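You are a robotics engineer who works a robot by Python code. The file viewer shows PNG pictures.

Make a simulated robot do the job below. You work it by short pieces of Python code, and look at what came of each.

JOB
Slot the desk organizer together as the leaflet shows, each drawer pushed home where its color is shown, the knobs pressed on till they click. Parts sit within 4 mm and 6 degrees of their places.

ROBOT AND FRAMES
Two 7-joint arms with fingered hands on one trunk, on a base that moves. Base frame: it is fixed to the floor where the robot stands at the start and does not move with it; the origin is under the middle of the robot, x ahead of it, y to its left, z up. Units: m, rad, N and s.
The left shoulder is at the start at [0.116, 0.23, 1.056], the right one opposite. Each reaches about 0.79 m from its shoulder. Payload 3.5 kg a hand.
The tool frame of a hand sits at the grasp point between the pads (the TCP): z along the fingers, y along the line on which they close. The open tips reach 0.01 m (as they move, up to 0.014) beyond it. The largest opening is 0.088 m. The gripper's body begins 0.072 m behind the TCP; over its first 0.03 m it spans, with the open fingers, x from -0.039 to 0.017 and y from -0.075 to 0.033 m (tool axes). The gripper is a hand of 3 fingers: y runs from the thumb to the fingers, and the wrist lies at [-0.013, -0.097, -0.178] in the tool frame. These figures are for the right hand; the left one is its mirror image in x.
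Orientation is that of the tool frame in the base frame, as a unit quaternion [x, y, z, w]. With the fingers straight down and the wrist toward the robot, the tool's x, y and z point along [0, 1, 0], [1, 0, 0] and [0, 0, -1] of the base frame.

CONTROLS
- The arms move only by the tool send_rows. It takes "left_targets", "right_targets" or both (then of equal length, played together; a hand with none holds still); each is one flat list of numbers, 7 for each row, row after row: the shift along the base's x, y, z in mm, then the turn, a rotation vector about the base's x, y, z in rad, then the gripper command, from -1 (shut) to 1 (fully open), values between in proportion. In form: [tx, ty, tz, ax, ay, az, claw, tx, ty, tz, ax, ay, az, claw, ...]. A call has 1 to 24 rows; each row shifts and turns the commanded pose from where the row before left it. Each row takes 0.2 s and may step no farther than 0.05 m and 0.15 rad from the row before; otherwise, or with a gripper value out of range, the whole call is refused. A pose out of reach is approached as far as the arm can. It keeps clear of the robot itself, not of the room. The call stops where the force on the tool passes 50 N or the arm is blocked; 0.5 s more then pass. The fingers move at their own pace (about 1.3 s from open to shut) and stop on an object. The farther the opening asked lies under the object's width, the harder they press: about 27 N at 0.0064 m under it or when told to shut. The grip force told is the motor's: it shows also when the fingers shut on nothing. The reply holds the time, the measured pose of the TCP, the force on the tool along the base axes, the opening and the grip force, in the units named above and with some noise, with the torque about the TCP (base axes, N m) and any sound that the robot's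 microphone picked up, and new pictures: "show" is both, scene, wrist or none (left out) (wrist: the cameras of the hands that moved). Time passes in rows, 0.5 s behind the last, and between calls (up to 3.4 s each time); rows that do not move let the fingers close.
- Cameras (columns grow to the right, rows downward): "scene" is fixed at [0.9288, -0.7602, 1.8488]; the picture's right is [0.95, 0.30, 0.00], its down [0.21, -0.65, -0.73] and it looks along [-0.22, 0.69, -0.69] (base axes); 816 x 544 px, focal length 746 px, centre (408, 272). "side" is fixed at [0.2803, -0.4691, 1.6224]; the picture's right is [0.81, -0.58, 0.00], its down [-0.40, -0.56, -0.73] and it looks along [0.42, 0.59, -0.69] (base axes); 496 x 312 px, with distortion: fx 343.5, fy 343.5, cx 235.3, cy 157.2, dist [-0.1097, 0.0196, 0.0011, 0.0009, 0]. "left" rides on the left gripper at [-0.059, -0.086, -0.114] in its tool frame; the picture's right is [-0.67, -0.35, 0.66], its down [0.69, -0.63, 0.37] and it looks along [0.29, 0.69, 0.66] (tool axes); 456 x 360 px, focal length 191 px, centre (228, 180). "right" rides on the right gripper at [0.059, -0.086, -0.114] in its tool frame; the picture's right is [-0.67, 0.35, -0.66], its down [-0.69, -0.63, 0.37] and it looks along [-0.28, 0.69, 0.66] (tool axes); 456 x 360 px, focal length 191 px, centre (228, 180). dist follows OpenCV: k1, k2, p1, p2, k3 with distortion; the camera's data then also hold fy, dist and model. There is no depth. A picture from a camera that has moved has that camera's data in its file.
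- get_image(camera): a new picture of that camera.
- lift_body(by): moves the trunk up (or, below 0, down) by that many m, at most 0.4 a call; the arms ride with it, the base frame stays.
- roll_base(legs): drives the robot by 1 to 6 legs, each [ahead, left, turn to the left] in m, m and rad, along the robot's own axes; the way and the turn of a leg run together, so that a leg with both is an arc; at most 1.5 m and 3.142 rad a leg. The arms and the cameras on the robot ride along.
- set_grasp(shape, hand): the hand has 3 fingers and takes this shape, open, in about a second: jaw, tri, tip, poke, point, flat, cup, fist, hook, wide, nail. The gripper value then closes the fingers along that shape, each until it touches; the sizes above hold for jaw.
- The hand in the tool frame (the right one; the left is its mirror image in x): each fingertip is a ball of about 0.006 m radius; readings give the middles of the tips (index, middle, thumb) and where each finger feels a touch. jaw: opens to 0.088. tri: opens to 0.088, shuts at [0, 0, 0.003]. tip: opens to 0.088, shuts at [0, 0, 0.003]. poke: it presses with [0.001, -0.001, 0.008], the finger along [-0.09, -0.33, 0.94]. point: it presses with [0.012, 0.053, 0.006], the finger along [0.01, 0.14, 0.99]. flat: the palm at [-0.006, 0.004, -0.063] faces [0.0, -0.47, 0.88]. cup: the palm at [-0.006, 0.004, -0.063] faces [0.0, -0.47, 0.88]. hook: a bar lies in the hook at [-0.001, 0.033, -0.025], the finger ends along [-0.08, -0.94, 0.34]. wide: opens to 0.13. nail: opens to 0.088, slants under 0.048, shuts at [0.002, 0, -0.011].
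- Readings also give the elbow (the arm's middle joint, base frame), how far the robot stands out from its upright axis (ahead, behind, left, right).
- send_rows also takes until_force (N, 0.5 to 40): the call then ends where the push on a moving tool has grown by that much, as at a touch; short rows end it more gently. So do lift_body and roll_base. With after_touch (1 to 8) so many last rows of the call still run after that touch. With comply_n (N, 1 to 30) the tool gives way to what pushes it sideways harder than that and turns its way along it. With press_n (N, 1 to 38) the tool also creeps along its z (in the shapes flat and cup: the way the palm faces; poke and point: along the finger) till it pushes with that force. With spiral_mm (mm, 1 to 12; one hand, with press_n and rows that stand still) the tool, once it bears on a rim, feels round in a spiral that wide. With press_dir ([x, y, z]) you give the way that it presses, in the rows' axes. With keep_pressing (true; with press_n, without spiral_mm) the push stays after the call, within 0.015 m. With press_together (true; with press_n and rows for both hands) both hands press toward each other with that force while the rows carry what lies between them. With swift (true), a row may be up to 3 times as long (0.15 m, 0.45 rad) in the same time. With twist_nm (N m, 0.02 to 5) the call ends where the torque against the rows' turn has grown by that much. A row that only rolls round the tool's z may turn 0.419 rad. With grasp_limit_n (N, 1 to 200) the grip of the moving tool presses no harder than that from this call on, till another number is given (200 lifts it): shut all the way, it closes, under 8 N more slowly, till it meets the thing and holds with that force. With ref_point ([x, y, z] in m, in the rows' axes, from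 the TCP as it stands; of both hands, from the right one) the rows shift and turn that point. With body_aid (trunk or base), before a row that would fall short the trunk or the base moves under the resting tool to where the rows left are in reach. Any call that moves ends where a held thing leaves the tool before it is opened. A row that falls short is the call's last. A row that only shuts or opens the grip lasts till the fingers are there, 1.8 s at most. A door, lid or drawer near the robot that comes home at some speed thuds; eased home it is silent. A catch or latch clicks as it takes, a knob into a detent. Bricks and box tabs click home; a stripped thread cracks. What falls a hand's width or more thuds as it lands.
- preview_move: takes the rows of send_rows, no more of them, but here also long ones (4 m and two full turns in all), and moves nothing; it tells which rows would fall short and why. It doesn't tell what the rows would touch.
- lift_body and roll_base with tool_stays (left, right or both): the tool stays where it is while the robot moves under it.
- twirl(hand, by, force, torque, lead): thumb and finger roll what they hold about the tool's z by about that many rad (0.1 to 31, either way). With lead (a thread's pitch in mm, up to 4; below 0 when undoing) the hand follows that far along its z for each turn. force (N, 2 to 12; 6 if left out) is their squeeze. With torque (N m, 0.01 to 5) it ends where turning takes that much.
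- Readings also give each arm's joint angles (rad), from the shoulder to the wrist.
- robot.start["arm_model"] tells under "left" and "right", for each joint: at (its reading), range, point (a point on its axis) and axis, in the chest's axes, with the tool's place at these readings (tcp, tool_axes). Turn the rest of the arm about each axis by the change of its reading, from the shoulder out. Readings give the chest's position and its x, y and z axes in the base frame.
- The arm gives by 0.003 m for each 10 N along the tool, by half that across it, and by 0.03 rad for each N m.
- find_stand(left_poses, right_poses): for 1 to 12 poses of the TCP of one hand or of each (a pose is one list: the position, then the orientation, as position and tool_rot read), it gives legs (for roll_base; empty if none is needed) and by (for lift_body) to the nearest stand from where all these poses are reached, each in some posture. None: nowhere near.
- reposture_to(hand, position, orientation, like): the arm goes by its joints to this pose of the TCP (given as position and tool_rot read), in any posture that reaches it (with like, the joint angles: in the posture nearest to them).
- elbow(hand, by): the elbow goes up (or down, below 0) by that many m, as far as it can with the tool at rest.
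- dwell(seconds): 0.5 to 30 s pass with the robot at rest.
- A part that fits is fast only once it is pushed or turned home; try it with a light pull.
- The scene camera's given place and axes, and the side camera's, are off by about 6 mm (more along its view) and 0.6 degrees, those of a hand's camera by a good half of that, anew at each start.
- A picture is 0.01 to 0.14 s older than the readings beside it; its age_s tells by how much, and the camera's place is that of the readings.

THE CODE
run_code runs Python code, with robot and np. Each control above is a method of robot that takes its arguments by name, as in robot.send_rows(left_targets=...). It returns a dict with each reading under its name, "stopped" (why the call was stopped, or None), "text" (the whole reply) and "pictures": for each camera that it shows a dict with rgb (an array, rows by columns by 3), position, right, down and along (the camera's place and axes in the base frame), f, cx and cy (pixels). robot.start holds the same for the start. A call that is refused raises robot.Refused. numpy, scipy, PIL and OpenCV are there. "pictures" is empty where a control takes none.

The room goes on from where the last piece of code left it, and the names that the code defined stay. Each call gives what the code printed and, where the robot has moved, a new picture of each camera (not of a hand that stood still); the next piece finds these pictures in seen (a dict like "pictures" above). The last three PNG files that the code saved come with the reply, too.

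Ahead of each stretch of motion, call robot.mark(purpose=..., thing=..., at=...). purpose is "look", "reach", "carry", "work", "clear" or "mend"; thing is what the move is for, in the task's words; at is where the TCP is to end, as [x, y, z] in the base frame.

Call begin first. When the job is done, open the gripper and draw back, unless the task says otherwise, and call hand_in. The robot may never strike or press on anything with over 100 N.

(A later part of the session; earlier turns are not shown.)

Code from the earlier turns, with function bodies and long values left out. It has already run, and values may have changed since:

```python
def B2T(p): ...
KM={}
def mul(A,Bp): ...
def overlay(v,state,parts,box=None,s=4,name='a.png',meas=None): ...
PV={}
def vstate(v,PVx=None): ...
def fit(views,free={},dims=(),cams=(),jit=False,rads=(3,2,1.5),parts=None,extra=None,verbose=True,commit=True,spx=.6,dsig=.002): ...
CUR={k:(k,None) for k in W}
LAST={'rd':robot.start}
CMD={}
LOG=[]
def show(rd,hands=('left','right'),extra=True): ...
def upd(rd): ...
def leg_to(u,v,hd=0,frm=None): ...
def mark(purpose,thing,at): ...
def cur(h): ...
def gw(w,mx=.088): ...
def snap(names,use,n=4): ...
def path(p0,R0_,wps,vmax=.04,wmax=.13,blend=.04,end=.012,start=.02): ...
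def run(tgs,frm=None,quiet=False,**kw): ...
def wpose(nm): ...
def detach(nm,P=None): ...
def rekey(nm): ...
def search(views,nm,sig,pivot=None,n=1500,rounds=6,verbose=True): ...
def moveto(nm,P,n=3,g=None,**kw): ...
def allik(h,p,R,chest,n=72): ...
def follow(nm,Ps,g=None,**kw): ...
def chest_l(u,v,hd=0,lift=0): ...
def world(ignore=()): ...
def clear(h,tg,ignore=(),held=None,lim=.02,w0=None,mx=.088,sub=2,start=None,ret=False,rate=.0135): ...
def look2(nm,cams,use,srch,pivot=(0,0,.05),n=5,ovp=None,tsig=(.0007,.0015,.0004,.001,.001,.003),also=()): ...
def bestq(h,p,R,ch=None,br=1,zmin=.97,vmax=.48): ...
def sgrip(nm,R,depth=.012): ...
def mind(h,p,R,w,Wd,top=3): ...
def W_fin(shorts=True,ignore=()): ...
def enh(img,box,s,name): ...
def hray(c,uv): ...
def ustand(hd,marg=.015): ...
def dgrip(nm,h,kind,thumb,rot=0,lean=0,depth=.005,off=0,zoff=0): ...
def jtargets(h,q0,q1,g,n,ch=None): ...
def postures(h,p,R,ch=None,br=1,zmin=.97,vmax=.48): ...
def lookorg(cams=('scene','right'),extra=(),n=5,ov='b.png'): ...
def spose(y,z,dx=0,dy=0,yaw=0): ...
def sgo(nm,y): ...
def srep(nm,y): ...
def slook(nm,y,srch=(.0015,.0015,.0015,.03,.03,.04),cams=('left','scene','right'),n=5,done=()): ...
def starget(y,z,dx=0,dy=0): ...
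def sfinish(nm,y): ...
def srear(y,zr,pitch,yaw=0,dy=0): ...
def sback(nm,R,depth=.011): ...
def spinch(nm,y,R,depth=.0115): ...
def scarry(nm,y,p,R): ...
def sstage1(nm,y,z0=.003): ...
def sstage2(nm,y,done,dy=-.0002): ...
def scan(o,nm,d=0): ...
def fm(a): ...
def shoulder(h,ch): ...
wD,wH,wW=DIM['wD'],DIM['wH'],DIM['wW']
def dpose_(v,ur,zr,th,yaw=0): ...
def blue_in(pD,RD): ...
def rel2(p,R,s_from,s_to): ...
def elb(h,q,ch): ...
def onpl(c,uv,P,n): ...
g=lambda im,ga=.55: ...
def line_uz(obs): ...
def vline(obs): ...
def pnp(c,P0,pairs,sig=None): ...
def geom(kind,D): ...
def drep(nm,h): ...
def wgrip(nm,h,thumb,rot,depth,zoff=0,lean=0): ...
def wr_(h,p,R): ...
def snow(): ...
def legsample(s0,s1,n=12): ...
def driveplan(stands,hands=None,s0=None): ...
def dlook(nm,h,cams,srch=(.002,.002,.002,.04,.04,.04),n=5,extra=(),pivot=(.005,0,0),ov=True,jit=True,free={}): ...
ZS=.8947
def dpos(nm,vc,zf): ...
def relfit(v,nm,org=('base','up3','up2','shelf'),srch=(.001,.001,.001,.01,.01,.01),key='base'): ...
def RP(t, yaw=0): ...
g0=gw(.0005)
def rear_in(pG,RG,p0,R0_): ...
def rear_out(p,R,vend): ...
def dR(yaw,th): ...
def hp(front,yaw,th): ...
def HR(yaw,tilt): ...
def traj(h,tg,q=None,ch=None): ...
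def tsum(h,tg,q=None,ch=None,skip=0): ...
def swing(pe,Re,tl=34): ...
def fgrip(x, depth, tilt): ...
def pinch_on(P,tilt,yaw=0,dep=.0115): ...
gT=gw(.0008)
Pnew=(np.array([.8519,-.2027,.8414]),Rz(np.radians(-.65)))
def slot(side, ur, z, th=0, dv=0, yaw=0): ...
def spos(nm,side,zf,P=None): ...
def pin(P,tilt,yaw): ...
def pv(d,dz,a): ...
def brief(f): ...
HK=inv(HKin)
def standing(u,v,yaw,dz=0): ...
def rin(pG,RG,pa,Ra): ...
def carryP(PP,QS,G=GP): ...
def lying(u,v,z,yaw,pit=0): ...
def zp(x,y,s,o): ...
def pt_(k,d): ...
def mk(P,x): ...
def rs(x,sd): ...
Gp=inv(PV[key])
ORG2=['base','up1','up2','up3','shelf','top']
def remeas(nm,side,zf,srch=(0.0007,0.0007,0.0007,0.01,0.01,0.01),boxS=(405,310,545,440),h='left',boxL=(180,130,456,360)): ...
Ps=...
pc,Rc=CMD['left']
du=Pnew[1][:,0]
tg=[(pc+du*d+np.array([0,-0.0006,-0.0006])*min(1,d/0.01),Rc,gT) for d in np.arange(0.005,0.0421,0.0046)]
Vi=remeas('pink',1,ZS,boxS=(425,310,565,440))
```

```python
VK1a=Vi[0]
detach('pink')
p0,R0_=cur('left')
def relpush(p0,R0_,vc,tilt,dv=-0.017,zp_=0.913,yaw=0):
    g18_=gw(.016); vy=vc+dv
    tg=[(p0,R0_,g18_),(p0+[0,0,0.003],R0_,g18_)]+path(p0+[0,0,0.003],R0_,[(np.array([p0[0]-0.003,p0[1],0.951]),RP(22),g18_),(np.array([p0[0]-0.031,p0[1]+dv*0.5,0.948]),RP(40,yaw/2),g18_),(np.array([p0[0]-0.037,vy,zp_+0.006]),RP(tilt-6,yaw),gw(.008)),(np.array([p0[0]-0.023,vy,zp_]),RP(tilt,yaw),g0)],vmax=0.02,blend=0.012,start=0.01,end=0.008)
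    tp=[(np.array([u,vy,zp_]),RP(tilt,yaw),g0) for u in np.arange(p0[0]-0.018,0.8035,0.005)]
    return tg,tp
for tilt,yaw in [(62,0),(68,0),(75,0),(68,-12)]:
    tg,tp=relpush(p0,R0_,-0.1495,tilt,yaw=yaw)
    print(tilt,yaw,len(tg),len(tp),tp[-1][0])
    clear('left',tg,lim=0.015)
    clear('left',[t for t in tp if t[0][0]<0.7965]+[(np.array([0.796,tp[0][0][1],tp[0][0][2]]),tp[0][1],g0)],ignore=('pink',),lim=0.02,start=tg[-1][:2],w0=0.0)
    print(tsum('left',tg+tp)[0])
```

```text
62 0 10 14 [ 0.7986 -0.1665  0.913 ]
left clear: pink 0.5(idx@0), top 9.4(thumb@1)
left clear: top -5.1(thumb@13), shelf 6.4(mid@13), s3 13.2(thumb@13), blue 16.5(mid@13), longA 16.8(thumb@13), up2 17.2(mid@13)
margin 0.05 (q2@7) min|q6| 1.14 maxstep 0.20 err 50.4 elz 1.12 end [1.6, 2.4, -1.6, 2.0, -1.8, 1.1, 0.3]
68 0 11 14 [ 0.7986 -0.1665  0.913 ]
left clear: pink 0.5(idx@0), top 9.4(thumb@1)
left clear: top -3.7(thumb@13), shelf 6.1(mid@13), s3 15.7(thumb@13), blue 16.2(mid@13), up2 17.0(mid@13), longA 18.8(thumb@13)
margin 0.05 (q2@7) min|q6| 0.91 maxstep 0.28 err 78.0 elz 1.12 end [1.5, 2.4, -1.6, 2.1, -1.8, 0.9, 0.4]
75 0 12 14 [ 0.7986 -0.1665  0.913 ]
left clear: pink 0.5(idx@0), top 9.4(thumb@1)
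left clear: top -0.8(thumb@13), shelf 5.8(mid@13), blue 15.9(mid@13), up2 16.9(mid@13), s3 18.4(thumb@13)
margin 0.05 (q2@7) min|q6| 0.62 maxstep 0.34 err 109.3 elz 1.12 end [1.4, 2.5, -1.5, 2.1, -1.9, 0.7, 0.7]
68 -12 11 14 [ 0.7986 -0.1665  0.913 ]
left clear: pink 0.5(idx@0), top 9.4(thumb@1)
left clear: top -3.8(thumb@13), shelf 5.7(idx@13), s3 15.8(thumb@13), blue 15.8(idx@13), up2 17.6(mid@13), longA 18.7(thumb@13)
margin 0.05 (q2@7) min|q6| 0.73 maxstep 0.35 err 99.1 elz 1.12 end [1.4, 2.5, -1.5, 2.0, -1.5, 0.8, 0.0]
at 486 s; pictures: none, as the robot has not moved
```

```python
SP_=(0.06,-0.30,-10); chP=chest_l(*SP_,-0.01)
g16=gw(.016)
tg1=[(p0,R0_,g16),(p0+[0,0,0.003],R0_,g16)]+path(p0+[0,0,0.003],R0_,[(np.array([p0[0]-0.003,p0[1],0.953]),RP(19),g16),(np.array([0.715,-0.157,0.955]),RP(27),g16)],vmax=0.02,blend=0.012,start=0.01,end=0.01)
clear('left',tg1,lim=0.015); s_,q1_=tsum('left',tg1); print(s_)
s0=np.array(snow()); q_=q1_
for t in np.linspace(0.1,1,10):
    st=s0+(np.array(SP_)-s0)*t
    s_,q_=tsum('left',[tg1[-1]]*2,q=q_,ch=chest_l(*st,-0.01)); 
    if t in (0.5,1.0) or float(s_.split()[1])<0.2: print(np.round(st,2),s_)
vy=-0.1495-0.017
def push2(pa,Ra,vy,tilt=82,zp_=0.911):
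    tg=path(pa,Ra,[(np.array([0.712,vy,0.925]),RP(tilt-20),g0),(np.array([0.728,vy,zp_]),RP(tilt),g0)],vmax=0.02,blend=0.012,start=0.01,end=0.008)
    tp=[(np.array([u,vy,zp_]),RP(tilt),g0) for u in np.arange(0.733,0.8035,0.005)]
    return tg,tp
for tilt in (78,84):
    tg2,tp=push2(tg1[-1][0],tg1[-1][1],vy,tilt)
    clear('left',tg2,lim=0.02,start=tg1[-1][:2],w0=0.016)
    clear('left',[t for t in tp if t[0][0]<0.795]+[(np.array([0.795,vy,0.911]),tp[0][1],g0)],ignore=('pink',),lim=0.02,start=tg2[-1][:2],w0=0.0)
    print(len(tg2),tsum('left',tg2+tp,q=q_,ch=chP)[0])
```

```text
left clear: pink 0.5(idx@0), top 9.4(thumb@1)
margin 0.24 (q2@5) min|q6| 2.10 maxstep 0.14 err 0.2 elz 1.14 end [1.5, 2.3, -1.3, 1.8, -1.8, 2.1, -0.3]
[  0.1   -0.39 -21.47] margin 0.45 (q6@0) min|q6| 2.41 maxstep 0.00 err 0.0 elz 1.10 end [1.6, 1.7, -1.0, 1.6, -2.1, 2.4, -0.1]
[  0.06  -0.3  -10.  ] margin 0.36 (q6@0) min|q6| 2.51 maxstep 0.00 err 0.0 elz 1.09 end [1.9, 1.0, -1.1, 1.2, -2.3, 2.5, -0.2]
left clear: pink 10.9(thumb@7)
left clear: top 2.7(thumb@13), shelf 4.4(mid@13), blue 14.4(mid@13), up2 17.0(mid@13)
8 margin 0.05 (q5@6) min|q6| 1.64 maxstep 0.17 err 0.2 elz 1.00 end [1.5, 1.1, -0.9, 1.7, -2.8, 1.6, 0.6]
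left clear: pink 11.5(thumb@8)
left clear: shelf 4.1(mid@13), top 4.9(thumb@13), blue 13.9(mid@13), up2 16.9(mid@13)
9 margin 0.05 (q5@6) min|q6| 1.43 maxstep 0.26 err 0.7 elz 1.00 end [1.6, 1.2, -1.2, 1.7, -2.7, 1.4, 0.9]
at 486 s; pictures: none, as the robot has not moved
```

```python
def drivesim(h,tgt,q,S,s0=None,lift=-0.01,n=10):
    s0=np.array(snow() if s0 is None else s0); mg=9
    for t in np.linspace(1/n,1,n):
        st=s0+(np.array(S)-s0)*t
        s_,q=tsum(h,[tgt]*2,q=q,ch=chest_l(*st,lift)); mg=min(mg,float(s_.split()[1]))
    return mg,q
tg2,tp=push2(tg1[-1][0],tg1[-1][1],vy,78)
for S in [(0.06,-0.30,-10),(0.03,-0.30,-20),(0.04,-0.36,-20),(0.02,-0.36,-25),(0.0,-0.32,-25),(0.02,-0.40,-15),(0.0,-0.36,-10)]:
    mg,q_=drivesim('left',tg1[-1],q1_,S)
    print(S,mg,tsum('left',tg2+tp,q=q_,ch=chest_l(*S,-0.01))[0])
```

```text
(0.06, -0.3, -10) 0.34 margin 0.05 (q5@6) min|q6| 1.64 maxstep 0.17 err 0.2 elz 1.00 end [1.5, 1.1, -0.9, 1.7, -2.8, 1.6, 0.6]
(0.03, -0.3, -20) 0.32 margin 0.11 (q5@7) min|q6| 1.62 maxstep 0.16 err 0.1 elz 1.00 end [1.2, 1.3, -0.7, 1.7, -2.7, 1.6, 0.6]
(0.04, -0.36, -20) 0.31 margin 0.28 (q5@22) min|q6| 1.47 maxstep 0.18 err 0.1 elz 1.01 end [1.1, 1.5, -0.6, 1.8, -2.6, 1.5, 0.6]
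(0.02, -0.36, -25) 0.3 margin 0.43 (q5@22) min|q6| 1.22 maxstep 0.21 err 0.1 elz 1.05 end [1.0, 1.6, -0.7, 1.7, -2.4, 1.3, 0.6]
(0.0, -0.32, -25) 0.31 margin 0.26 (q5@22) min|q6| 1.49 maxstep 0.19 err 0.1 elz 1.01 end [1.1, 1.4, -0.6, 1.6, -2.6, 1.5, 0.5]
(0.02, -0.4, -15) 0.3 margin 0.21 (q5@22) min|q6| 1.52 maxstep 0.19 err 0.1 elz 0.98 end [1.1, 1.3, -0.5, 1.6, -2.7, 1.5, 0.3]
(0.0, -0.36, -10) 0.3 margin 0.05 (q5@7) min|q6| 1.57 maxstep 0.24 err 0.1 elz 0.97 end [1.3, 1.0, -0.7, 1.4, -2.8, 1.6, 0.3]
at 486 s; pictures: none, as the robot has not moved
```

```python
SP_=(0.025,-0.36,-24)
mark('work','pink drawer',[0.795,vy,0.911])
rd=run({'left':tg1})
assert not rd['stopped']
legs=[leg_to(SP_[0],SP_[1],np.radians(SP_[2]))]
print(legs, driveplan([SP_])[0])
rd=robot.roll_base(legs=driveplan([SP_])[0],tool_stays='left'); upd(rd); print(rd['stopped'],snow()); show(rd,('left',))
pa,Ra=cur('left')
tg2,tp=push2(pa,Ra,vy,79)
clear('left',tg2,lim=0.02); print(tsum('left',tg2+tp)[0])
```

```text
left p [ 0.7151 -0.1566  0.9548] y [-0.888  0.004 -0.459] z [ 0.459  0.002 -0.888] F [0.4 0.3 0.1] M [ 0.04 -0.01  0.02] w 0.0152 gf 0.2
   q [ 1.5   2.34 -1.27  1.77 -1.8   2.12 -0.32] el [ 0.444 -0.082  1.151] tips [[-0.005, 0.0131, 0.0025], [0.0092, 0.0143, 0.0025], [0.0001, -0.0138, 0.0032]]
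  > left joints allow a turn about the tool's z of: [1.745, -1.222]
   err mm [ 0.1  0.4 -0.2] deg [ 0.18 -0.32 -0.14]
[[-0.14811802955535686, 0.048548932091318844, 0.15600544069935618]] [[-0.14811802955535686, 0.048548932091318844, 0.15600544069935618]]
None (np.float64(0.026426927993676057), np.float64(-0.3616401768012192), np.float64(-23.713832831545297))
left p [ 0.715  -0.1558  0.9554] y [-0.889  0.003 -0.458] z [ 0.458  0.    -0.889] F [-0.4 -0.2  0.9] M [ 0.    0.   -0.02] w 0.0152 gf 0.1
   q [ 1.71  1.52 -1.13  1.31 -2.28  2.49 -0.32] el [ 0.476 -0.027  1.095] tips [[-0.005, 0.0131, 0.0025], [0.0092, 0.0143, 0.0025], [0.0001, -0.0138, 0.0032]]
left clear: pink 11.0(thumb@8)
margin 0.42 (q5@20) min|q6| 1.24 maxstep 0.18 err 0.2 elz 1.05 end [1.1, 1.6, -0.8, 1.8, -2.4, 1.3, 0.7]
at 493 s; pictures: scene, right, left, side
```

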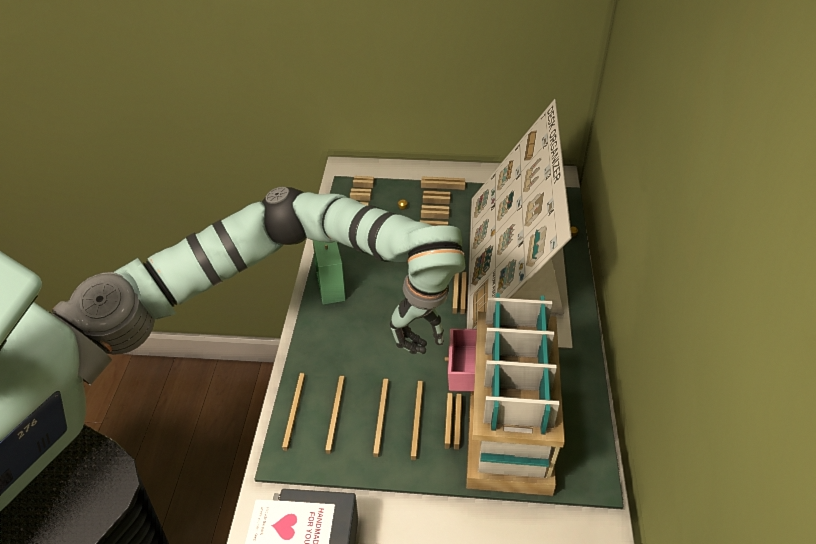

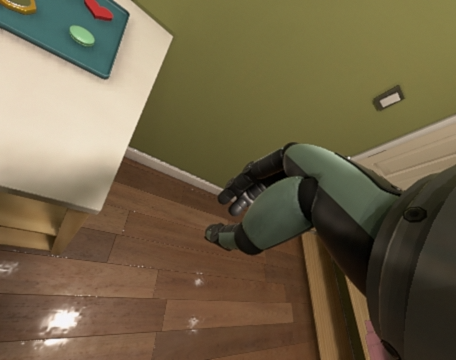

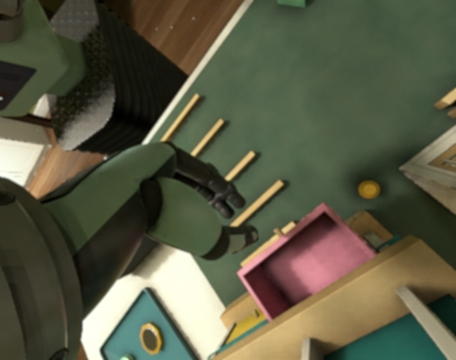

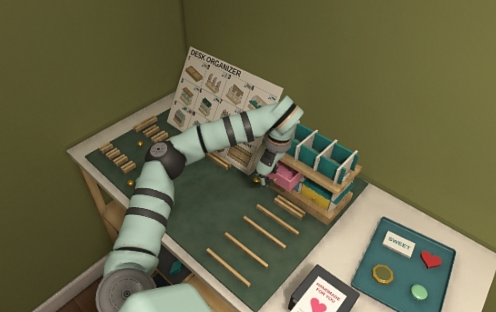

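```python
VK1b=snap(['left'],[],n=6)[0]
rd=run({'left':tg2})
assert not rd['stopped']
rd=run({'left':tp},until_force=3)
print(rd['left_touch'])
detach('pink',(np.array([0.8055,-0.1496,ZS+wH/2]),Pnew[1]))
for k_ in ORG2+['blue','yellow']: rekey(k_)
v=snap(['left'],ORG2+['pink','blue','yellow'],n=6)[0]
out=relfit(v,'pink',org=('base','up2','up3','shelf','top'))
print({k_:np.round(P_[0],4) for k_,P_ in out[0].items()})
overlay(v,vstate(v),ORG2+['pink','blue','yellow'],box=(190,40,456,320),s=4,name='a.png')
for k_,P_ in out[1].items(): rekey(k_); PV[CUR[k_][0]]=P_
```

```text
left p [ 0.7297 -0.1675  0.91  ] y [-0.19  -0.002 -0.982] z [ 0.982 -0.001 -0.19 ] F [-0.3 -0.3 -1.1] M [-0.03  0.01 -0.02] w 0.0001 gf 8.2
   q [ 1.01  1.85 -0.77  2.11 -2.44  1.23  0.96] el [0.401 0.045 1.096] tips [[-0.005, 0.0024, 0.0032], [0.0104, 0.0007, 0.0034], [0.0012, -0.0036, 0.0019]]
  > left joints allow a turn about the tool's z of: [0.524, -0.873]
   err mm [ 1.7 -1.  -1. ] deg [-0.14 -0.02 -0.02]
STOPPED: stopped in row 15 (left hand): the force on the tool changed by as much as was asked; the commanded pose now lies on the row's line, as far along as the tool got
left p [ 0.7967 -0.1663  0.9105] y [-0.191 -0.001 -0.982] z [ 0.982 -0.002 -0.191] F [-1.7 -0.6  0.4] M [-0.01 -0.01 -0.02] w 0.0001 gf 7.6
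   q [ 1.1   1.66 -0.78  1.81 -2.43  1.28  0.71] el [0.436 0.025 1.059] tips [[-0.005, 0.0003, 0.0039], [0.0091, 0.0012, 0.003], [0.0012, -0.0038, 0.0019]]
  > left joints allow a turn about the tool's z of: [0.524, -4.189]
  > stopped in row 15 (left hand): the force on the tool changed by as much as was asked; the commanded pose now lies on the row's line, as far along as the tool got
   err mm [-6.3  0.2 -0.5] deg [-0.08  0.02 -0.09]
[[-0.0056, 0.0023, 0.0047], [0.0087, 0.0022, 0.0044], [-0.0001, -0.0032, 0.0008]]
{'base': array([ 0.8077, -0.1481,  0.9167]), 'up2': array([ 0.8072, -0.1489,  0.9166]), 'up3': array([ 0.8076, -0.1478,  0.9165]), 'shelf': array([ 0.8073, -0.1478,  0.9165]), 'top': array([ 0.8084, -0.148 ,  0.9169])}
at 500 s; pictures: scene, left, side, a.png
```

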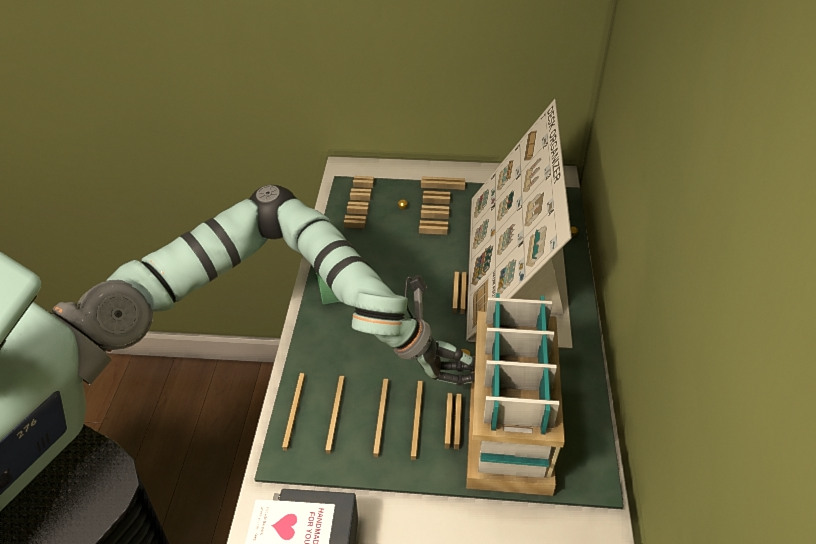

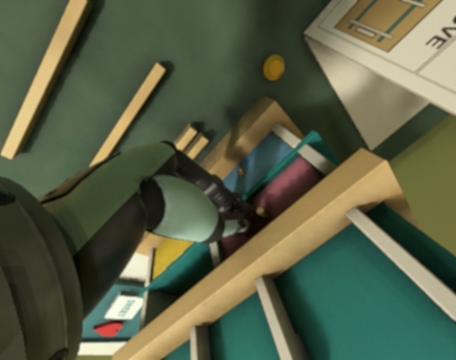

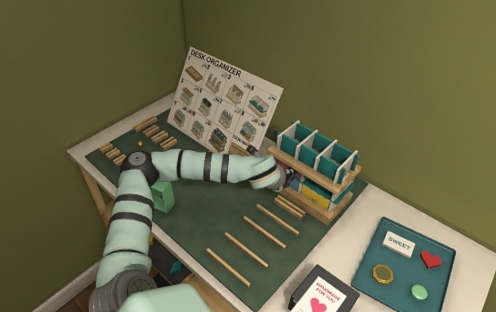

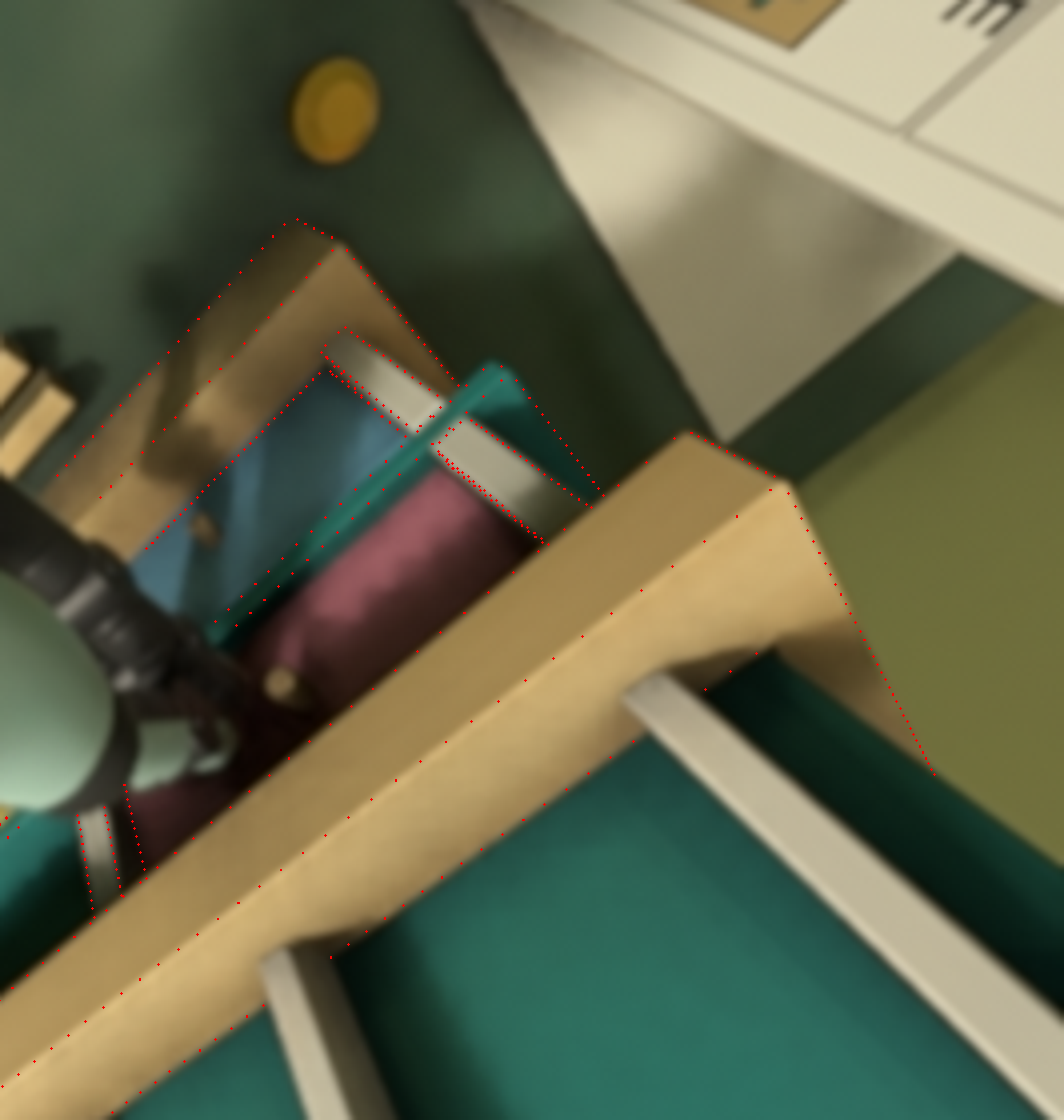

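```python
VK1c=v
detach('pink',(np.array([0.8065,-0.1486,ZS+wH/2]),Pnew[1]))
for r_ in LOG:
    if isinstance(r_,dict) and 355<r_.get('time_s',0)<392 and r_.get('left_gripper_force',0)>3: print(r_['time_s'],r_['left_grip_width'],r_['left_gripper_force'],r_['left_fingertips'],r_.get('left_touch'))
PG=wpose('green')
pGk,RGk=mul(PG,HK); print(pGk,RGk,wr_('left',pGk,RGk),wr_('right',pGk,RGk))
pIa,RIa=mul(slot(-1,0.78,ZS+0.001),HK); pIb,_=mul(slot(-1,0.85,ZS+0.001),HK)
for h,sts in [('left',[(-0.15,-0.25,0),(-0.2,-0.2,0),(-0.1,-0.35,0),(-0.1,-0.3,-20),(-0.05,-0.4,-10),(-0.05,-0.4,10),(0.0,-0.45,10)]),('right',[(-0.2,0.05,0),(-0.15,0.1,0),(-0.1,0.0,0),(-0.1,-0.05,10),(-0.05,-0.1,20),(-0.15,0.0,20),(-0.2,0.15,0),(-0.1,-0.15,20)])]:
    for st in sts:
        ch=chest_l(*st,-0.01); print(h,st,bestq(h,pGk,RGk,ch,zmin=0.9),bestq(h,pGk,RGk,ch,br=-1,zmin=0.9))
for h,sts in [('left',[(0.04,-0.45,-20),(0.05,-0.40,-20),(0.1,-0.3,-20),(0.1,-0.2,-15),(0.12,-0.15,-10)]),('right',[(0.05,-0.03,0),(0.08,-0.1,0),(0.05,-0.1,10),(0.03,-0.05,20),(0.06,-0.15,0)])]:
    for st in sts:
        ch=chest_l(*st,-0.01); print(h,st,bestq(h,pIa,RIa,ch),bestq(h,pIb,RIa,ch),bestq(h,np.array([0.73,-0.27,0.911]),RP(79),ch),bestq(h,np.array([0.80,-0.27,0.911]),RP(79),ch))
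```

```text
369.7 0.0164 6.8 [[-0.0051, 0.011, 0.0024], [0.0088, 0.0129, 0.0018], [0.0014, -0.0093, 0.001]] [[-0.0049, 0.0127, -0.0036], None, [-0.0006, -0.0186, -0.035]]
370.8 0.0151 6.9 [[-0.0049, 0.011, 0.0021], [0.0105, 0.012, 0.0021], [-0.0005, -0.0095, 0.0013]] [[-0.0059, 0.0116, -0.0039], [0.0096, 0.0087, -0.002], [-0.0007, -0.005, 0.0039]]
375.2 0.0145 6.9 [[-0.0049, 0.011, 0.0021], [0.0099, 0.0111, 0.0021], [-0.0005, -0.0095, 0.0013]] [[-0.0062, 0.0126, -0.0035], [0.0098, 0.008, -0.0009], [0.001, -0.0061, 0.0057]]
379.0 0.0146 6.9 [[-0.0049, 0.011, 0.0021], [0.0099, 0.0111, 0.0021], [-0.0005, -0.0095, 0.0013]] [[-0.0055, 0.0119, -0.0051], [0.0103, 0.0087, -0.0025], [-0.0004, -0.0068, 0.0053]]
380.6 0.0119 6.9 [[-0.0049, 0.0113, 0.0036], [0.0084, 0.0109, 0.0023], [-0.0008, -0.0088, 0.0012]] [[-0.0056, 0.0123, -0.0042], [0.0096, 0.008, -0.0014], [0.0006, -0.0071, 0.0061]]
383.1 0.012 6.8 [[-0.0049, 0.0113, 0.0036], [0.0084, 0.0109, 0.0023], [-0.0008, -0.0088, 0.0012]] [[-0.0058, 0.0116, -0.0035], [0.009, 0.0095, -0.0009], [0.0002, -0.0053, 0.0052]]
388.1 0.0 7.5 [[-0.0043, 0.0025, 0.0038], [0.0088, 0.0031, 0.0038], [-0.0004, -0.0067, 0.003]] None
[0.5216 0.1081 0.8967] [[-0.3021  0.6025  0.7388]
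 [ 0.9533  0.1909  0.2341]
 [ 0.      0.775  -0.632 ]] [0.3277 0.0603 0.9341] [0.3355 0.0356 0.9341]
left (-0.15, -0.25, 0) 0.36(q4 1.9 q7 -1.9) 0.57(q4 1.9 q7 0.4)
left (-0.2, -0.2, 0) 0.41(q4 1.8 q7 -2.4) 0.76(q4 1.8 q7 0.9)
left (-0.1, -0.35, 0) 0.42(q4 2.0 q7 -1.2) 0.52(q4 2.0 q7 -0.1)
left (-0.1, -0.3, -20) 0.29(q4 2.2 q7 -1.8) 0.29(q4 2.2 q7 0.3)
left (-0.05, -0.4, -10) 0.43(q4 2.1 q7 -0.8) 0.43(q4 2.1 q7 0.1)
left (-0.05, -0.4, 10) 0.46(q4 1.9 q7 -1.1) 0.57(q4 1.9 q7 -0.0)
left (0.0, -0.45, 10) 0.54(q4 2.0 q7 -1.0) 0.54(q4 2.0 q7 -0.2)
right (-0.2, 0.05, 0) 0.30(q4 1.5 q7 -2.3) 0.96(q4 1.5 q7 2.0)
right (-0.15, 0.1, 0) 0.32(q4 1.8 q7 -2.1) 0.71(q4 1.8 q7 2.2)
right (-0.1, 0.0, 0) 0.55(q4 1.8 q7 -2.4) 0.76(q4 1.8 q7 2.2)
right (-0.1, -0.05, 10) 0.62(q4 1.8 q7 -2.4) 0.71(q4 1.8 q7 2.3)
right (-0.05, -0.1, 20) 0.56(q4 2.0 q7 -2.1) 0.56(q4 2.0 q7 2.4)
right (-0.15, 0.0, 20) 0.52(q4 2.0 q7 -2.4) 0.54(q4 2.0 q7 2.4)
right (-0.2, 0.15, 0) 0.25(q4 1.7 q7 -1.4) 0.86(q4 1.7 q7 2.1)
right (-0.1, -0.15, 20) 0.68(q4 1.6 q7 -2.3) 0.86(q4 1.6 q7 2.1)
left (0.04, -0.45, -20) 0.78(q4 1.7 q7 0.3) 0.96(q4 1.4 q7 0.1) 0.40(q4 2.1 q7 1.2) 0.52(q4 1.8 q7 1.0)
left (0.05, -0.4, -20) 0.75(q4 1.8 q7 0.4) 0.98(q4 1.4 q7 0.2) 0.34(q4 2.1 q7 1.4) 0.49(q4 1.8 q7 1.2)
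left (0.1, -0.3, -20) 0.63(q4 1.9 q7 0.7) 0.95(q4 1.6 q7 0.6) 0.34(q4 2.2 q7 1.5) 0.44(q4 1.9 q7 1.4)
left (0.1, -0.2, -15) 0.94(q4 1.5 q7 0.8) 0.94(q4 1.2 q7 0.5) 0.54(q4 1.8 q7 1.6) 0.59(q4 1.6 q7 1.4)
left (0.12, -0.15, -10) 0.88(q4 1.3 q7 0.8) 0.84(q4 0.9 q7 0.5) 0.59(q4 1.6 q7 1.5) 0.65(q4 1.3 q7 1.3)
right (0.05, -0.03, 0) 0.97(q4 1.4 q7 0.2) 0.86(q4 0.9 q7 -0.1) 0.57(q4 1.8 q7 1.1) 0.72(q4 1.5 q7 0.8)
right (0.08, -0.1, 0) 0.94(q4 1.5 q7 0.4) 0.95(q4 1.1 q7 0.2) 0.50(q4 1.9 q7 1.3) 0.63(q4 1.6 q7 1.1)
right (0.05, -0.1, 10) 0.92(q4 1.6 q7 0.4) 0.98(q4 1.2 q7 0.2) 0.45(q4 2.0 q7 1.3) 0.57(q4 1.7 q7 1.0)
right (0.03, -0.05, 20) 0.83(q4 1.7 q7 0.3) 0.97(q4 1.3 q7 0.1) 0.45(q4 2.1 q7 1.2) 0.60(q4 1.8 q7 0.9)
right (0.06, -0.15, 0) 0.92(q4 1.3 q7 0.4) 0.79(q4 0.8 q7 0.1) 0.55(q4 1.8 q7 1.3) 0.67(q4 1.5 q7 1.1)
at 500 s; pictures: none, as the robot has not moved
```

```python
SG=(-0.10,-0.05,10); chG=chest_l(*SG,-0.01)
g56=gw(.056)
zt_=RGk[:,2]
pRdy=pGk-zt_*0.06+[0,0,0.05]; RRdy=HR(17.6,44)
pLp=np.array([0.345,0.30,1.0]); RLp_=HR(235+10,5)
pL1,RL1_=rel2(pLp,RLp_,SG,snow()); pR1,RR1_=rel2(pRdy,RRdy,SG,snow())
print(pL1,pR1)
pl0,Rl0=cur('left'); pr0,Rr0=cur('right')
tL_=path(pl0,Rl0,[(pl0+[-0.045,0,0.004],RP(76),g0),(np.array([0.67,-0.19,0.96]),RP(45,12),gw(.034)),(pL1,RL1_,gw(.034))],vmax=0.04,blend=0.03,start=0.015,end=0.02)
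tR_=path(pr0,Rr0,[(pR1,RR1_,g56)],vmax=0.03,start=0.015,end=0.02)
print(len(tL_),len(tR_))
clear('left',tL_,ignore=('pink',),lim=.03); s_,qL_=tsum('left',tL_); print(s_)
clear('right',tR_,lim=.05); s_,qR_=tsum('right',tR_); print(s_)
print('left elbow at SG',elb('left',qL_,chG),'right',elb('right',qR_,chG))
tgH=path(pRdy,RRdy,[(pGk-zt_*0.05,RGk,g56),(pGk,RGk,g56)],vmax=0.02,blend=0.015,start=0.012,end=0.008)
clear('right',tgH,start=(pRdy,RRdy),w0=0.056,lim=.04); s_,qH=tsum('right',tgH,q=qR_,ch=chG); print(s_,elb('right',qH,chG))
for t in tgH: print(fm(mind('right',t[0],t[1],0.056,{k_:b for k_,b in world().items() if k_=='green'})) if False else np.round(t[0],3),end=' ')
```

```text
[ 0.5909 -0.3176  1.    ] [ 0.5866 -0.5623  0.9847]
14 12
left clear: top 5.3(thumb@0), shelf 7.8(mid@0), blue 17.4(mid@0), up2 18.8(mid@0), s3 24.6(thumb@0), longA 28.5(thumb@0)
margin 0.40 (q6@11) min|q6| 1.28 maxstep 0.19 err 0.1 elz 1.05 end [1.5, 1.3, -0.6, 1.5, -1.9, 2.5, 0.8]
right clear: 
margin 0.05 (q5@8) min|q6| 1.46 maxstep 0.16 err 0.1 elz 1.17 end [2.7, 0.4, -2.1, 1.9, -2.8, 1.5, -1.4]
left elbow at SG [array([0.1401, 0.4599, 1.0469]), array([0.3843, 0.3841, 1.1781])] right [array([ 0.2636, -0.1547,  1.243 ]), array([0.2924, 0.0543, 1.0479])]
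right clear: green 6.9(thumb@6)
margin 0.05 (q5@0) min|q6| 1.33 maxstep 0.38 err 61.4 elz 1.19 end [2.7, -0.0, -2.5, 1.8, -2.8, 1.3, -0.5] [array([ 0.2203, -0.0439,  1.1883]), array([0.3021, 0.0618, 0.934 ])]
[0.479 0.095 0.974] [0.481 0.095 0.956] [0.484 0.096 0.939] [0.491 0.098 0.924] [0.503 0.102 0.912] [0.516 0.106 0.901] [0.522 0.108 0.897]
at 500 s; pictures: none, as the robot has not moved
```

```python
def fam(h,p,R,ch,step=3):
    Q=allik(h,p,R,ch)
    Q=np.array(Q[0] if isinstance(Q,tuple) else Q)
    lim=KM[h]['lim']; rows=[]
    for q in Q:
        mg=np.minimum(q-lim[:,0],lim[:,1]-q)
        if mg.min()>0.1 and q[5]>0: rows.append((np.round(q,1),np.round(elb(h,q,ch)[0],2),round(float(mg.min()),2)))
    for r_ in rows[::step]: print(*r_)
for st in [SG,(-0.1,-0.15,20),(-0.15,-0.1,10)]:
    print(st); fam('right',pGk,RGk,chest_l(*st,-0.01))
print(LAST['rd']['right_joint angles'],B2T(LAST['rd']['right_elbow']))
```

```text
(-0.1, -0.05, 10)
[ 1.9  0.6 -1.7  1.8  2.6  1.8 -1.7] [ 0.37 -0.23  1.04] 0.3
[ 1.7  0.6 -1.4  1.8  2.4  1.7 -1.9] [ 0.36 -0.25  0.98] 0.42
[ 1.5  0.5 -1.2  1.8  2.3  1.7 -2.1] [ 0.35 -0.26  0.93] 0.52
[ 1.3  0.4 -1.   1.8  2.3  1.6 -2.3] [ 0.33 -0.26  0.87] 0.59
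[ 1.1  0.3 -0.8  1.8  2.2  1.5 -2.4] [ 0.29 -0.24  0.83] 0.57
[ 1.   0.2 -0.7  1.8  2.2  1.3 -2.6] [ 0.26 -0.22  0.79] 0.42
[ 0.9  0.  -0.5  1.8  2.2  1.2 -2.7] [ 0.21 -0.19  0.77] 0.28
[ 0.8 -0.2 -0.4  1.8  2.2  1.  -2.9] [ 0.17 -0.16  0.76] 0.12
[ 2.   0.6 -1.8  1.8  2.7  1.8 -1.6] [ 0.36 -0.22  1.07] 0.21
(-0.1, -0.15, 20)
[ 1.8  0.5 -1.6  1.6  2.6  1.9 -1.8] [ 0.39 -0.23  1.03] 0.29
[ 1.7  0.5 -1.4  1.6  2.4  1.8 -2. ] [ 0.39 -0.25  0.97] 0.44
[ 1.5  0.5 -1.2  1.6  2.3  1.8 -2.2] [ 0.37 -0.26  0.92] 0.58
[ 1.3  0.4 -1.   1.6  2.2  1.7 -2.3] [ 0.35 -0.26  0.87] 0.68
[ 1.2  0.3 -0.8  1.6  2.1  1.6 -2.4] [ 0.32 -0.25  0.83] 0.57
[ 1.   0.1 -0.6  1.6  2.   1.4 -2.5] [ 0.28 -0.23  0.8 ] 0.46
[ 0.9 -0.  -0.5  1.6  2.   1.2 -2.6] [ 0.24 -0.21  0.78] 0.36
[ 0.9 -0.2 -0.3  1.6  2.   1.1 -2.7] [ 0.2  -0.18  0.77] 0.19
[ 2.   0.5 -1.8  1.6  2.7  1.8 -1.7] [ 0.38 -0.22  1.06] 0.17
(-0.15, -0.1, 10)
[ 1.8  0.4 -1.6  1.4  2.7  1.5 -1.7] [ 0.31 -0.24  1.02] 0.2
[ 1.7  0.4 -1.4  1.4  2.5  1.5 -1.9] [ 0.31 -0.25  0.97] 0.32
[ 1.5  0.4 -1.1  1.4  2.4  1.4 -2. ] [ 0.29 -0.26  0.92] 0.43
[ 1.4  0.3 -0.9  1.4  2.3  1.3 -2.2] [ 0.27 -0.25  0.88] 0.53
[ 1.2  0.2 -0.7  1.4  2.3  1.2 -2.3] [ 0.25 -0.24  0.85] 0.57
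[ 1.1  0.  -0.6  1.4  2.2  1.1 -2.5] [ 0.22 -0.22  0.82] 0.44
[ 1.  -0.1 -0.4  1.4  2.2  1.  -2.6] [ 0.18 -0.19  0.8 ] 0.29
[ 1.  -0.3 -0.2  1.4  2.1  0.8 -2.7] [ 0.15 -0.16  0.8 ] 0.13
[2.468, 1.686, -1.693, 2.075, -2.004, 1.546, -2.681] [ 0.0312 -0.8962  1.1659]
at 500 s; pictures: none, as the robot has not moved
```

```python
for st in [(-0.05,-0.4,-10),(-0.1,-0.35,0),(0.0,-0.45,10),(-0.05,-0.45,0),(-0.1,-0.45,-10)]:
    print(st); fam('left',pGk,RGk,chest_l(*st,-0.01),step=3)
```

```text
(-0.05, -0.4, -10)
[1.8 0.4 2.2 2.1 2.6 2.1 0.6] [ 0.42 -0.2   1.01] 0.29
[1.6 0.3 2.1 2.1 2.7 2.  0.9] [ 0.41 -0.22  0.95] 0.12
[-0.6  1.2  0.6  2.1  2.6  0.7 -1.6] [0.03 0.11 0.97] 0.3
[-0.8  1.4  0.7  2.1  2.4  0.8 -1.3] [0.04 0.12 1.03] 0.33
[ 2.9  1.4  2.5  2.1  2.1  1.6 -0.5] [0.26 0.   1.22] 0.1
[2.2 0.7 2.4 2.1 2.3 2.1 0.1] [ 0.4  -0.15  1.12] 0.16
[2.  0.6 2.3 2.1 2.4 2.1 0.3] [ 0.41 -0.18  1.07] 0.25
[ 2.2  2.3 -2.4  2.1  2.3  0.9 -1.2] [0.09 0.11 1.06] 0.14
[ 1.8  2.2 -2.2  2.1  2.2  1.  -1. ] [0.12 0.1  1.1 ] 0.38
[ 1.   2.1 -1.6  2.1  2.1  1.2 -0.8] [0.15 0.09 1.13] 0.43
[ 0.2  2.2 -1.   2.1  2.1  1.4 -0.6] [0.19 0.07 1.16] 0.38
[-0.2  2.3 -0.7  2.1  2.1  1.6 -0.5] [0.22 0.03 1.18] 0.24
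(-0.1, -0.35, 0)
[ 0.3  1.   0.1  2.   2.7  0.9 -2.2] [0.05 0.15 0.86] 0.11
[ 0.3  1.2 -0.1  2.   2.6  0.9 -1.9] [0.05 0.17 0.91] 0.22
[ 0.4  1.5 -0.3  2.   2.6  1.  -1.6] [0.07 0.18 0.97] 0.31
[ 0.7  1.6 -0.7  2.   2.5  1.1 -1.4] [0.09 0.18 1.02] 0.38
[ 1.8  1.7 -2.   2.   2.4  1.2 -1.2] [0.13 0.16 1.09] 0.42
[-0.8  2.2  0.4  2.   2.4  1.3 -1. ] [0.12 0.14 1.13] 0.37
[-0.6  2.4  0.1  2.   2.4  1.4 -0.8] [0.15 0.1  1.16] 0.16
(0.0, -0.45, 10)
[1.8 0.1 2.1 2.  2.7 1.9 0.8] [ 0.38 -0.21  0.99] 0.15
[ 0.1  1.4 -0.   2.   2.6  0.7 -1.5] [0.04 0.1  0.96] 0.29
[ 0.2  1.6 -0.3  2.   2.4  0.8 -1.2] [0.06 0.11 1.02] 0.47
[ 1.4  1.8 -1.6  2.   2.3  0.9 -1. ] [0.1  0.1  1.08] 0.54
[2.1 0.3 2.4 2.  2.5 1.9 0.4] [ 0.38 -0.18  1.08] 0.17
[2.  0.1 2.2 2.  2.6 1.9 0.6] [ 0.39 -0.2   1.03] 0.25
[-0.6  2.1  0.3  2.   2.2  1.1 -0.8] [0.1  0.08 1.12] 0.46
[-0.6  2.3  0.   2.   2.2  1.3 -0.6] [0.15 0.05 1.15] 0.26
(-0.05, -0.45, 0)
[1.8 0.3 2.1 1.9 2.7 1.9 0.8] [ 0.38 -0.21  0.99] 0.16
[ 0.5  0.4  0.9  1.9 -2.7  1.   2.5] [ 0.15 -0.09  0.75] 0.12
[ 0.4  0.5  0.7  1.9 -2.7  0.8  2.8] [ 0.11 -0.05  0.76] 0.13
[-0.2  1.4  0.3  1.9  2.6  0.6 -1.5] [0.03 0.09 0.96] 0.27
[-0.3  1.6  0.3  1.9  2.4  0.7 -1.2] [0.04 0.09 1.02] 0.47
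[-0.7  1.8  0.4  1.9  2.3  0.9 -0.9] [0.06 0.09 1.07] 0.49
[2.1 0.5 2.4 1.9 2.5 1.9 0.4] [ 0.37 -0.18  1.09] 0.2
[1.9 0.4 2.2 1.9 2.6 1.9 0.6] [ 0.38 -0.2   1.03] 0.26
[ 0.7  1.9 -1.1  1.9  2.2  1.  -0.8] [0.11 0.08 1.09] 0.62
[-0.2  2.1 -0.3  1.9  2.2  1.1 -0.6] [0.13 0.06 1.13] 0.47
[-0.4  2.3 -0.3  1.9  2.2  1.3 -0.5] [0.17 0.03 1.16] 0.27
(-0.1, -0.45, -10)
[1.7 0.5 2.1 1.8 2.7 1.8 0.8] [ 0.36 -0.22  1.  ] 0.16
[ 0.5  0.4  1.1  1.8 -2.7  1.   2.3] [ 0.16 -0.12  0.76] 0.15
[ 0.4  0.5  1.   1.8 -2.7  0.9  2.6] [ 0.12 -0.08  0.76] 0.2
[ 0.2  0.7  0.9  1.8 -2.7  0.7  2.9] [ 0.09 -0.04  0.78] 0.11
[-0.5  1.3  0.5  1.8  2.5  0.5 -1.3] [0.03 0.07 0.98] 0.34
[-0.7  1.5  0.6  1.8  2.3  0.7 -1. ] [0.04 0.07 1.03] 0.46
[2.2 0.9 2.4 1.8 2.4 1.7 0.2] [ 0.34 -0.16  1.13] 0.12
[2.  0.7 2.3 1.8 2.5 1.8 0.4] [ 0.36 -0.18  1.08] 0.22
[1.8 0.6 2.2 1.8 2.6 1.8 0.6] [ 0.37 -0.21  1.03] 0.26
[ 1.8  2.1 -2.2  1.8  2.2  0.9 -0.7] [0.11 0.05 1.1 ] 0.38
[ 0.6  2.  -1.1  1.8  2.2  1.  -0.5] [0.13 0.04 1.12] 0.54
[-0.1  2.2 -0.6  1.8  2.1  1.2 -0.4] [0.16 0.01 1.15] 0.4
[-0.4  2.3 -0.5  1.8  2.2  1.4 -0.3] [ 0.19 -0.02  1.16] 0.24
at 500 s; pictures: none, as the robot has not moved
```

```python
def bestneg(h,p,R,ch,zmin=0.93,sgn=-1):
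    Q=allik(h,p,R,ch,n=48); Q=np.array(Q[0] if isinstance(Q,tuple) else Q)
    lim=KM[h]['lim']; best=(-1,None,None)
    for q in Q:
        if q[5]<0.3 or q[4]*sgn<0 or q[0]<0.3 or q[2]>0.2: continue
        mg=np.minimum(q-lim[:,0],lim[:,1]-q).min()
        if mg>best[0]:
            e=elb(h,q,ch)[0]
            if e[2]>zmin and e[1]<0.5: best=(mg,q,e)
    return best
def bn(*a,**k):
    b=bestneg(*a,**k); return '  -- ' if b[1] is None else '%.2f(%.1f,%.1f,%.1f)'%(b[0],b[1][4],b[1][5],b[1][6])
for h,sts in [('right',[(-0.1,-0.05,10),(-0.05,0.15,0),(-0.05,0.15,-20),(0.0,0.18,-40),(-0.1,0.19,-30),(-0.15,0.19,10)]),('left',[(-0.05,-0.3,0),(0.0,-0.3,20),(0.05,-0.35,40),(0.1,-0.4,60),(0.05,-0.3,60),(0.1,-0.3,75),(0.1,-0.2,60),(0.05,-0.2,45)])]:
    for st in sts:
        ch=chest_l(*st,-0.01); print(h,st,[bn(h,pGk,HR(17.6,t),ch) for t in (0,20,35,51)])
```

```text
right (-0.1, -0.05, 10) ['0.73(-2.1,1.2,-2.2)', '0.46(-2.4,1.1,-1.6)', '0.20(-2.7,1.2,-1.2)', '  -- ']
right (-0.05, 0.15, 0) ['0.62(-2.2,1.1,-2.1)', '0.13(-2.7,1.0,-1.3)', '  -- ', '  -- ']
right (-0.05, 0.15, -20) ['0.61(-1.9,1.0,-2.4)', '0.34(-2.5,0.7,-1.4)', '  -- ', '  -- ']
right (0.0, 0.18, -40) ['0.42(-1.5,0.7,-2.6)', '0.38(-2.5,0.7,-1.7)', '  -- ', '  -- ']
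right (-0.1, 0.19, -30) ['0.06(-1.6,1.0,-2.9)', '0.59(-2.3,0.6,-2.0)', '  -- ', '  -- ']
right (-0.15, 0.19, 10) ['0.57(-2.0,1.0,-2.4)', '0.16(-2.7,0.9,-1.7)', '  -- ', '  -- ']
left (-0.05, -0.3, 0) ['0.61(-2.2,1.2,-2.4)', '0.13(-2.7,1.0,-1.9)', '  -- ', '  -- ']
left (0.0, -0.3, 20) ['0.67(-2.2,1.1,-2.3)', '0.14(-2.7,0.9,-1.7)', '  -- ', '  -- ']
left (0.05, -0.35, 40) ['0.52(-1.8,0.8,-2.5)', '0.33(-2.5,0.7,-1.9)', '  -- ', '  -- ']
left (0.1, -0.4, 60) ['0.12(-0.4,0.5,2.9)', '0.74(-2.0,0.4,-2.2)', '0.24(-2.6,0.7,-2.5)', '  -- ']
left (0.05, -0.3, 60) ['0.24(-1.6,0.9,-2.8)', '0.60(-2.3,0.4,-1.7)', '  -- ', '  -- ']
left (0.1, -0.3, 75) ['0.13(-0.0,0.6,2.8)', '0.57(-2.2,0.6,-2.3)', '0.06(-2.8,0.7,-2.3)', '  -- ']
left (0.1, -0.2, 60) ['0.67(-2.1,1.2,-2.3)', '0.24(-2.6,0.8,-1.4)', '  -- ', '  -- ']
left (0.05, -0.2, 45) ['0.70(-2.2,1.2,-2.2)', '0.22(-2.6,0.8,-1.2)', '  -- ', '  -- ']
at 500 s; pictures: none, as the robot has not moved
```

```python
for lf in (-0.01,0.08,0.16):
    for st in [(-0.1,-0.05,10),(-0.1,-0.15,10),(-0.05,-0.15,0),(-0.05,-0.2,15),(-0.02,-0.25,10),(-0.1,-0.1,0),(-0.15,-0.1,10)]:
        ch=chest_l(*st,lf); print(lf,st,[bn('right',pGk,HR(17.6,t),ch) for t in (28,35,43,51)])
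```

```text
-0.01 (-0.1, -0.05, 10) ['0.31(-2.6,1.1,-1.4)', '0.20(-2.7,1.2,-1.2)', '0.10(-2.8,1.3,-1.1)', '  -- ']
-0.01 (-0.1, -0.15, 10) ['0.43(-2.3,1.1,-1.6)', '0.33(-2.5,1.2,-1.5)', '0.24(-2.5,1.2,-1.3)', '0.15(-2.7,1.4,-1.3)']
-0.01 (-0.05, -0.15, 0) ['0.35(-2.5,1.2,-1.8)', '0.30(-2.5,1.3,-1.6)', '0.23(-2.6,1.3,-1.5)', '0.14(-2.7,1.4,-1.4)']
-0.01 (-0.05, -0.2, 15) ['0.44(-2.3,1.2,-1.6)', '0.38(-2.5,1.4,-1.6)', '0.31(-2.6,1.4,-1.5)', '0.24(-2.6,1.5,-1.4)']
-0.01 (-0.02, -0.25, 10) ['0.23(-2.5,1.4,-2.0)', '0.20(-2.6,1.4,-1.9)', '0.15(-2.7,1.5,-1.8)', '0.08(-2.7,1.5,-1.7)']
-0.01 (-0.1, -0.1, 0) ['0.45(-2.4,1.1,-1.7)', '0.36(-2.4,1.0,-1.4)', '0.27(-2.6,1.1,-1.3)', '0.18(-2.6,1.2,-1.2)']
-0.01 (-0.15, -0.1, 10) ['0.40(-2.4,1.0,-1.6)', '0.29(-2.5,1.1,-1.4)', '0.19(-2.7,1.2,-1.3)', '0.09(-2.8,1.3,-1.2)']
0.08 (-0.1, -0.05, 10) ['0.21(-2.6,1.0,-1.2)', '0.11(-2.7,1.1,-1.0)', '  -- ', '  -- ']
0.08 (-0.1, -0.15, 10) ['0.31(-2.6,1.0,-1.7)', '0.26(-2.5,1.0,-1.5)', '0.16(-2.7,1.1,-1.4)', '0.05(-2.7,1.2,-1.3)']
0.08 (-0.05, -0.15, 0) ['0.14(-2.7,1.1,-1.8)', '0.09(-2.8,1.1,-1.7)', '  -- ', '  -- ']
0.08 (-0.05, -0.2, 15) ['0.30(-2.5,1.2,-1.7)', '0.25(-2.6,1.2,-1.5)', '0.17(-2.7,1.3,-1.5)', '0.10(-2.8,1.4,-1.4)']
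0.08 (-0.02, -0.25, 10) ['  -- ', '  -- ', '  -- ', '  -- ']
0.08 (-0.1, -0.1, 0) ['0.25(-2.5,0.9,-1.7)', '0.20(-2.7,1.0,-1.5)', '0.11(-2.7,1.0,-1.3)', '0.04(-2.8,1.2,-1.2)']
0.08 (-0.15, -0.1, 10) ['0.35(-2.5,0.9,-1.6)', '0.21(-2.6,0.9,-1.4)', '0.09(-2.8,1.1,-1.3)', '  -- ']
0.16 (-0.1, -0.05, 10) ['0.15(-2.6,0.8,-1.2)', '0.04(-2.8,0.9,-1.2)', '  -- ', '  -- ']
0.16 (-0.1, -0.15, 10) ['  -- ', '  -- ', '  -- ', '  -- ']
0.16 (-0.05, -0.15, 0) ['  -- ', '  -- ', '  -- ', '  -- ']
0.16 (-0.05, -0.2, 15) ['  -- ', '  -- ', '  -- ', '  -- ']
0.16 (-0.02, -0.25, 10) ['  -- ', '  -- ', '  -- ', '  -- ']
0.16 (-0.1, -0.1, 0) ['  -- ', '  -- ', '  -- ', '  -- ']
0.16 (-0.15, -0.1, 10) ['  -- ', '  -- ', '  -- ', '  -- ']
at 500 s; pictures: none, as the robot has not moved
```

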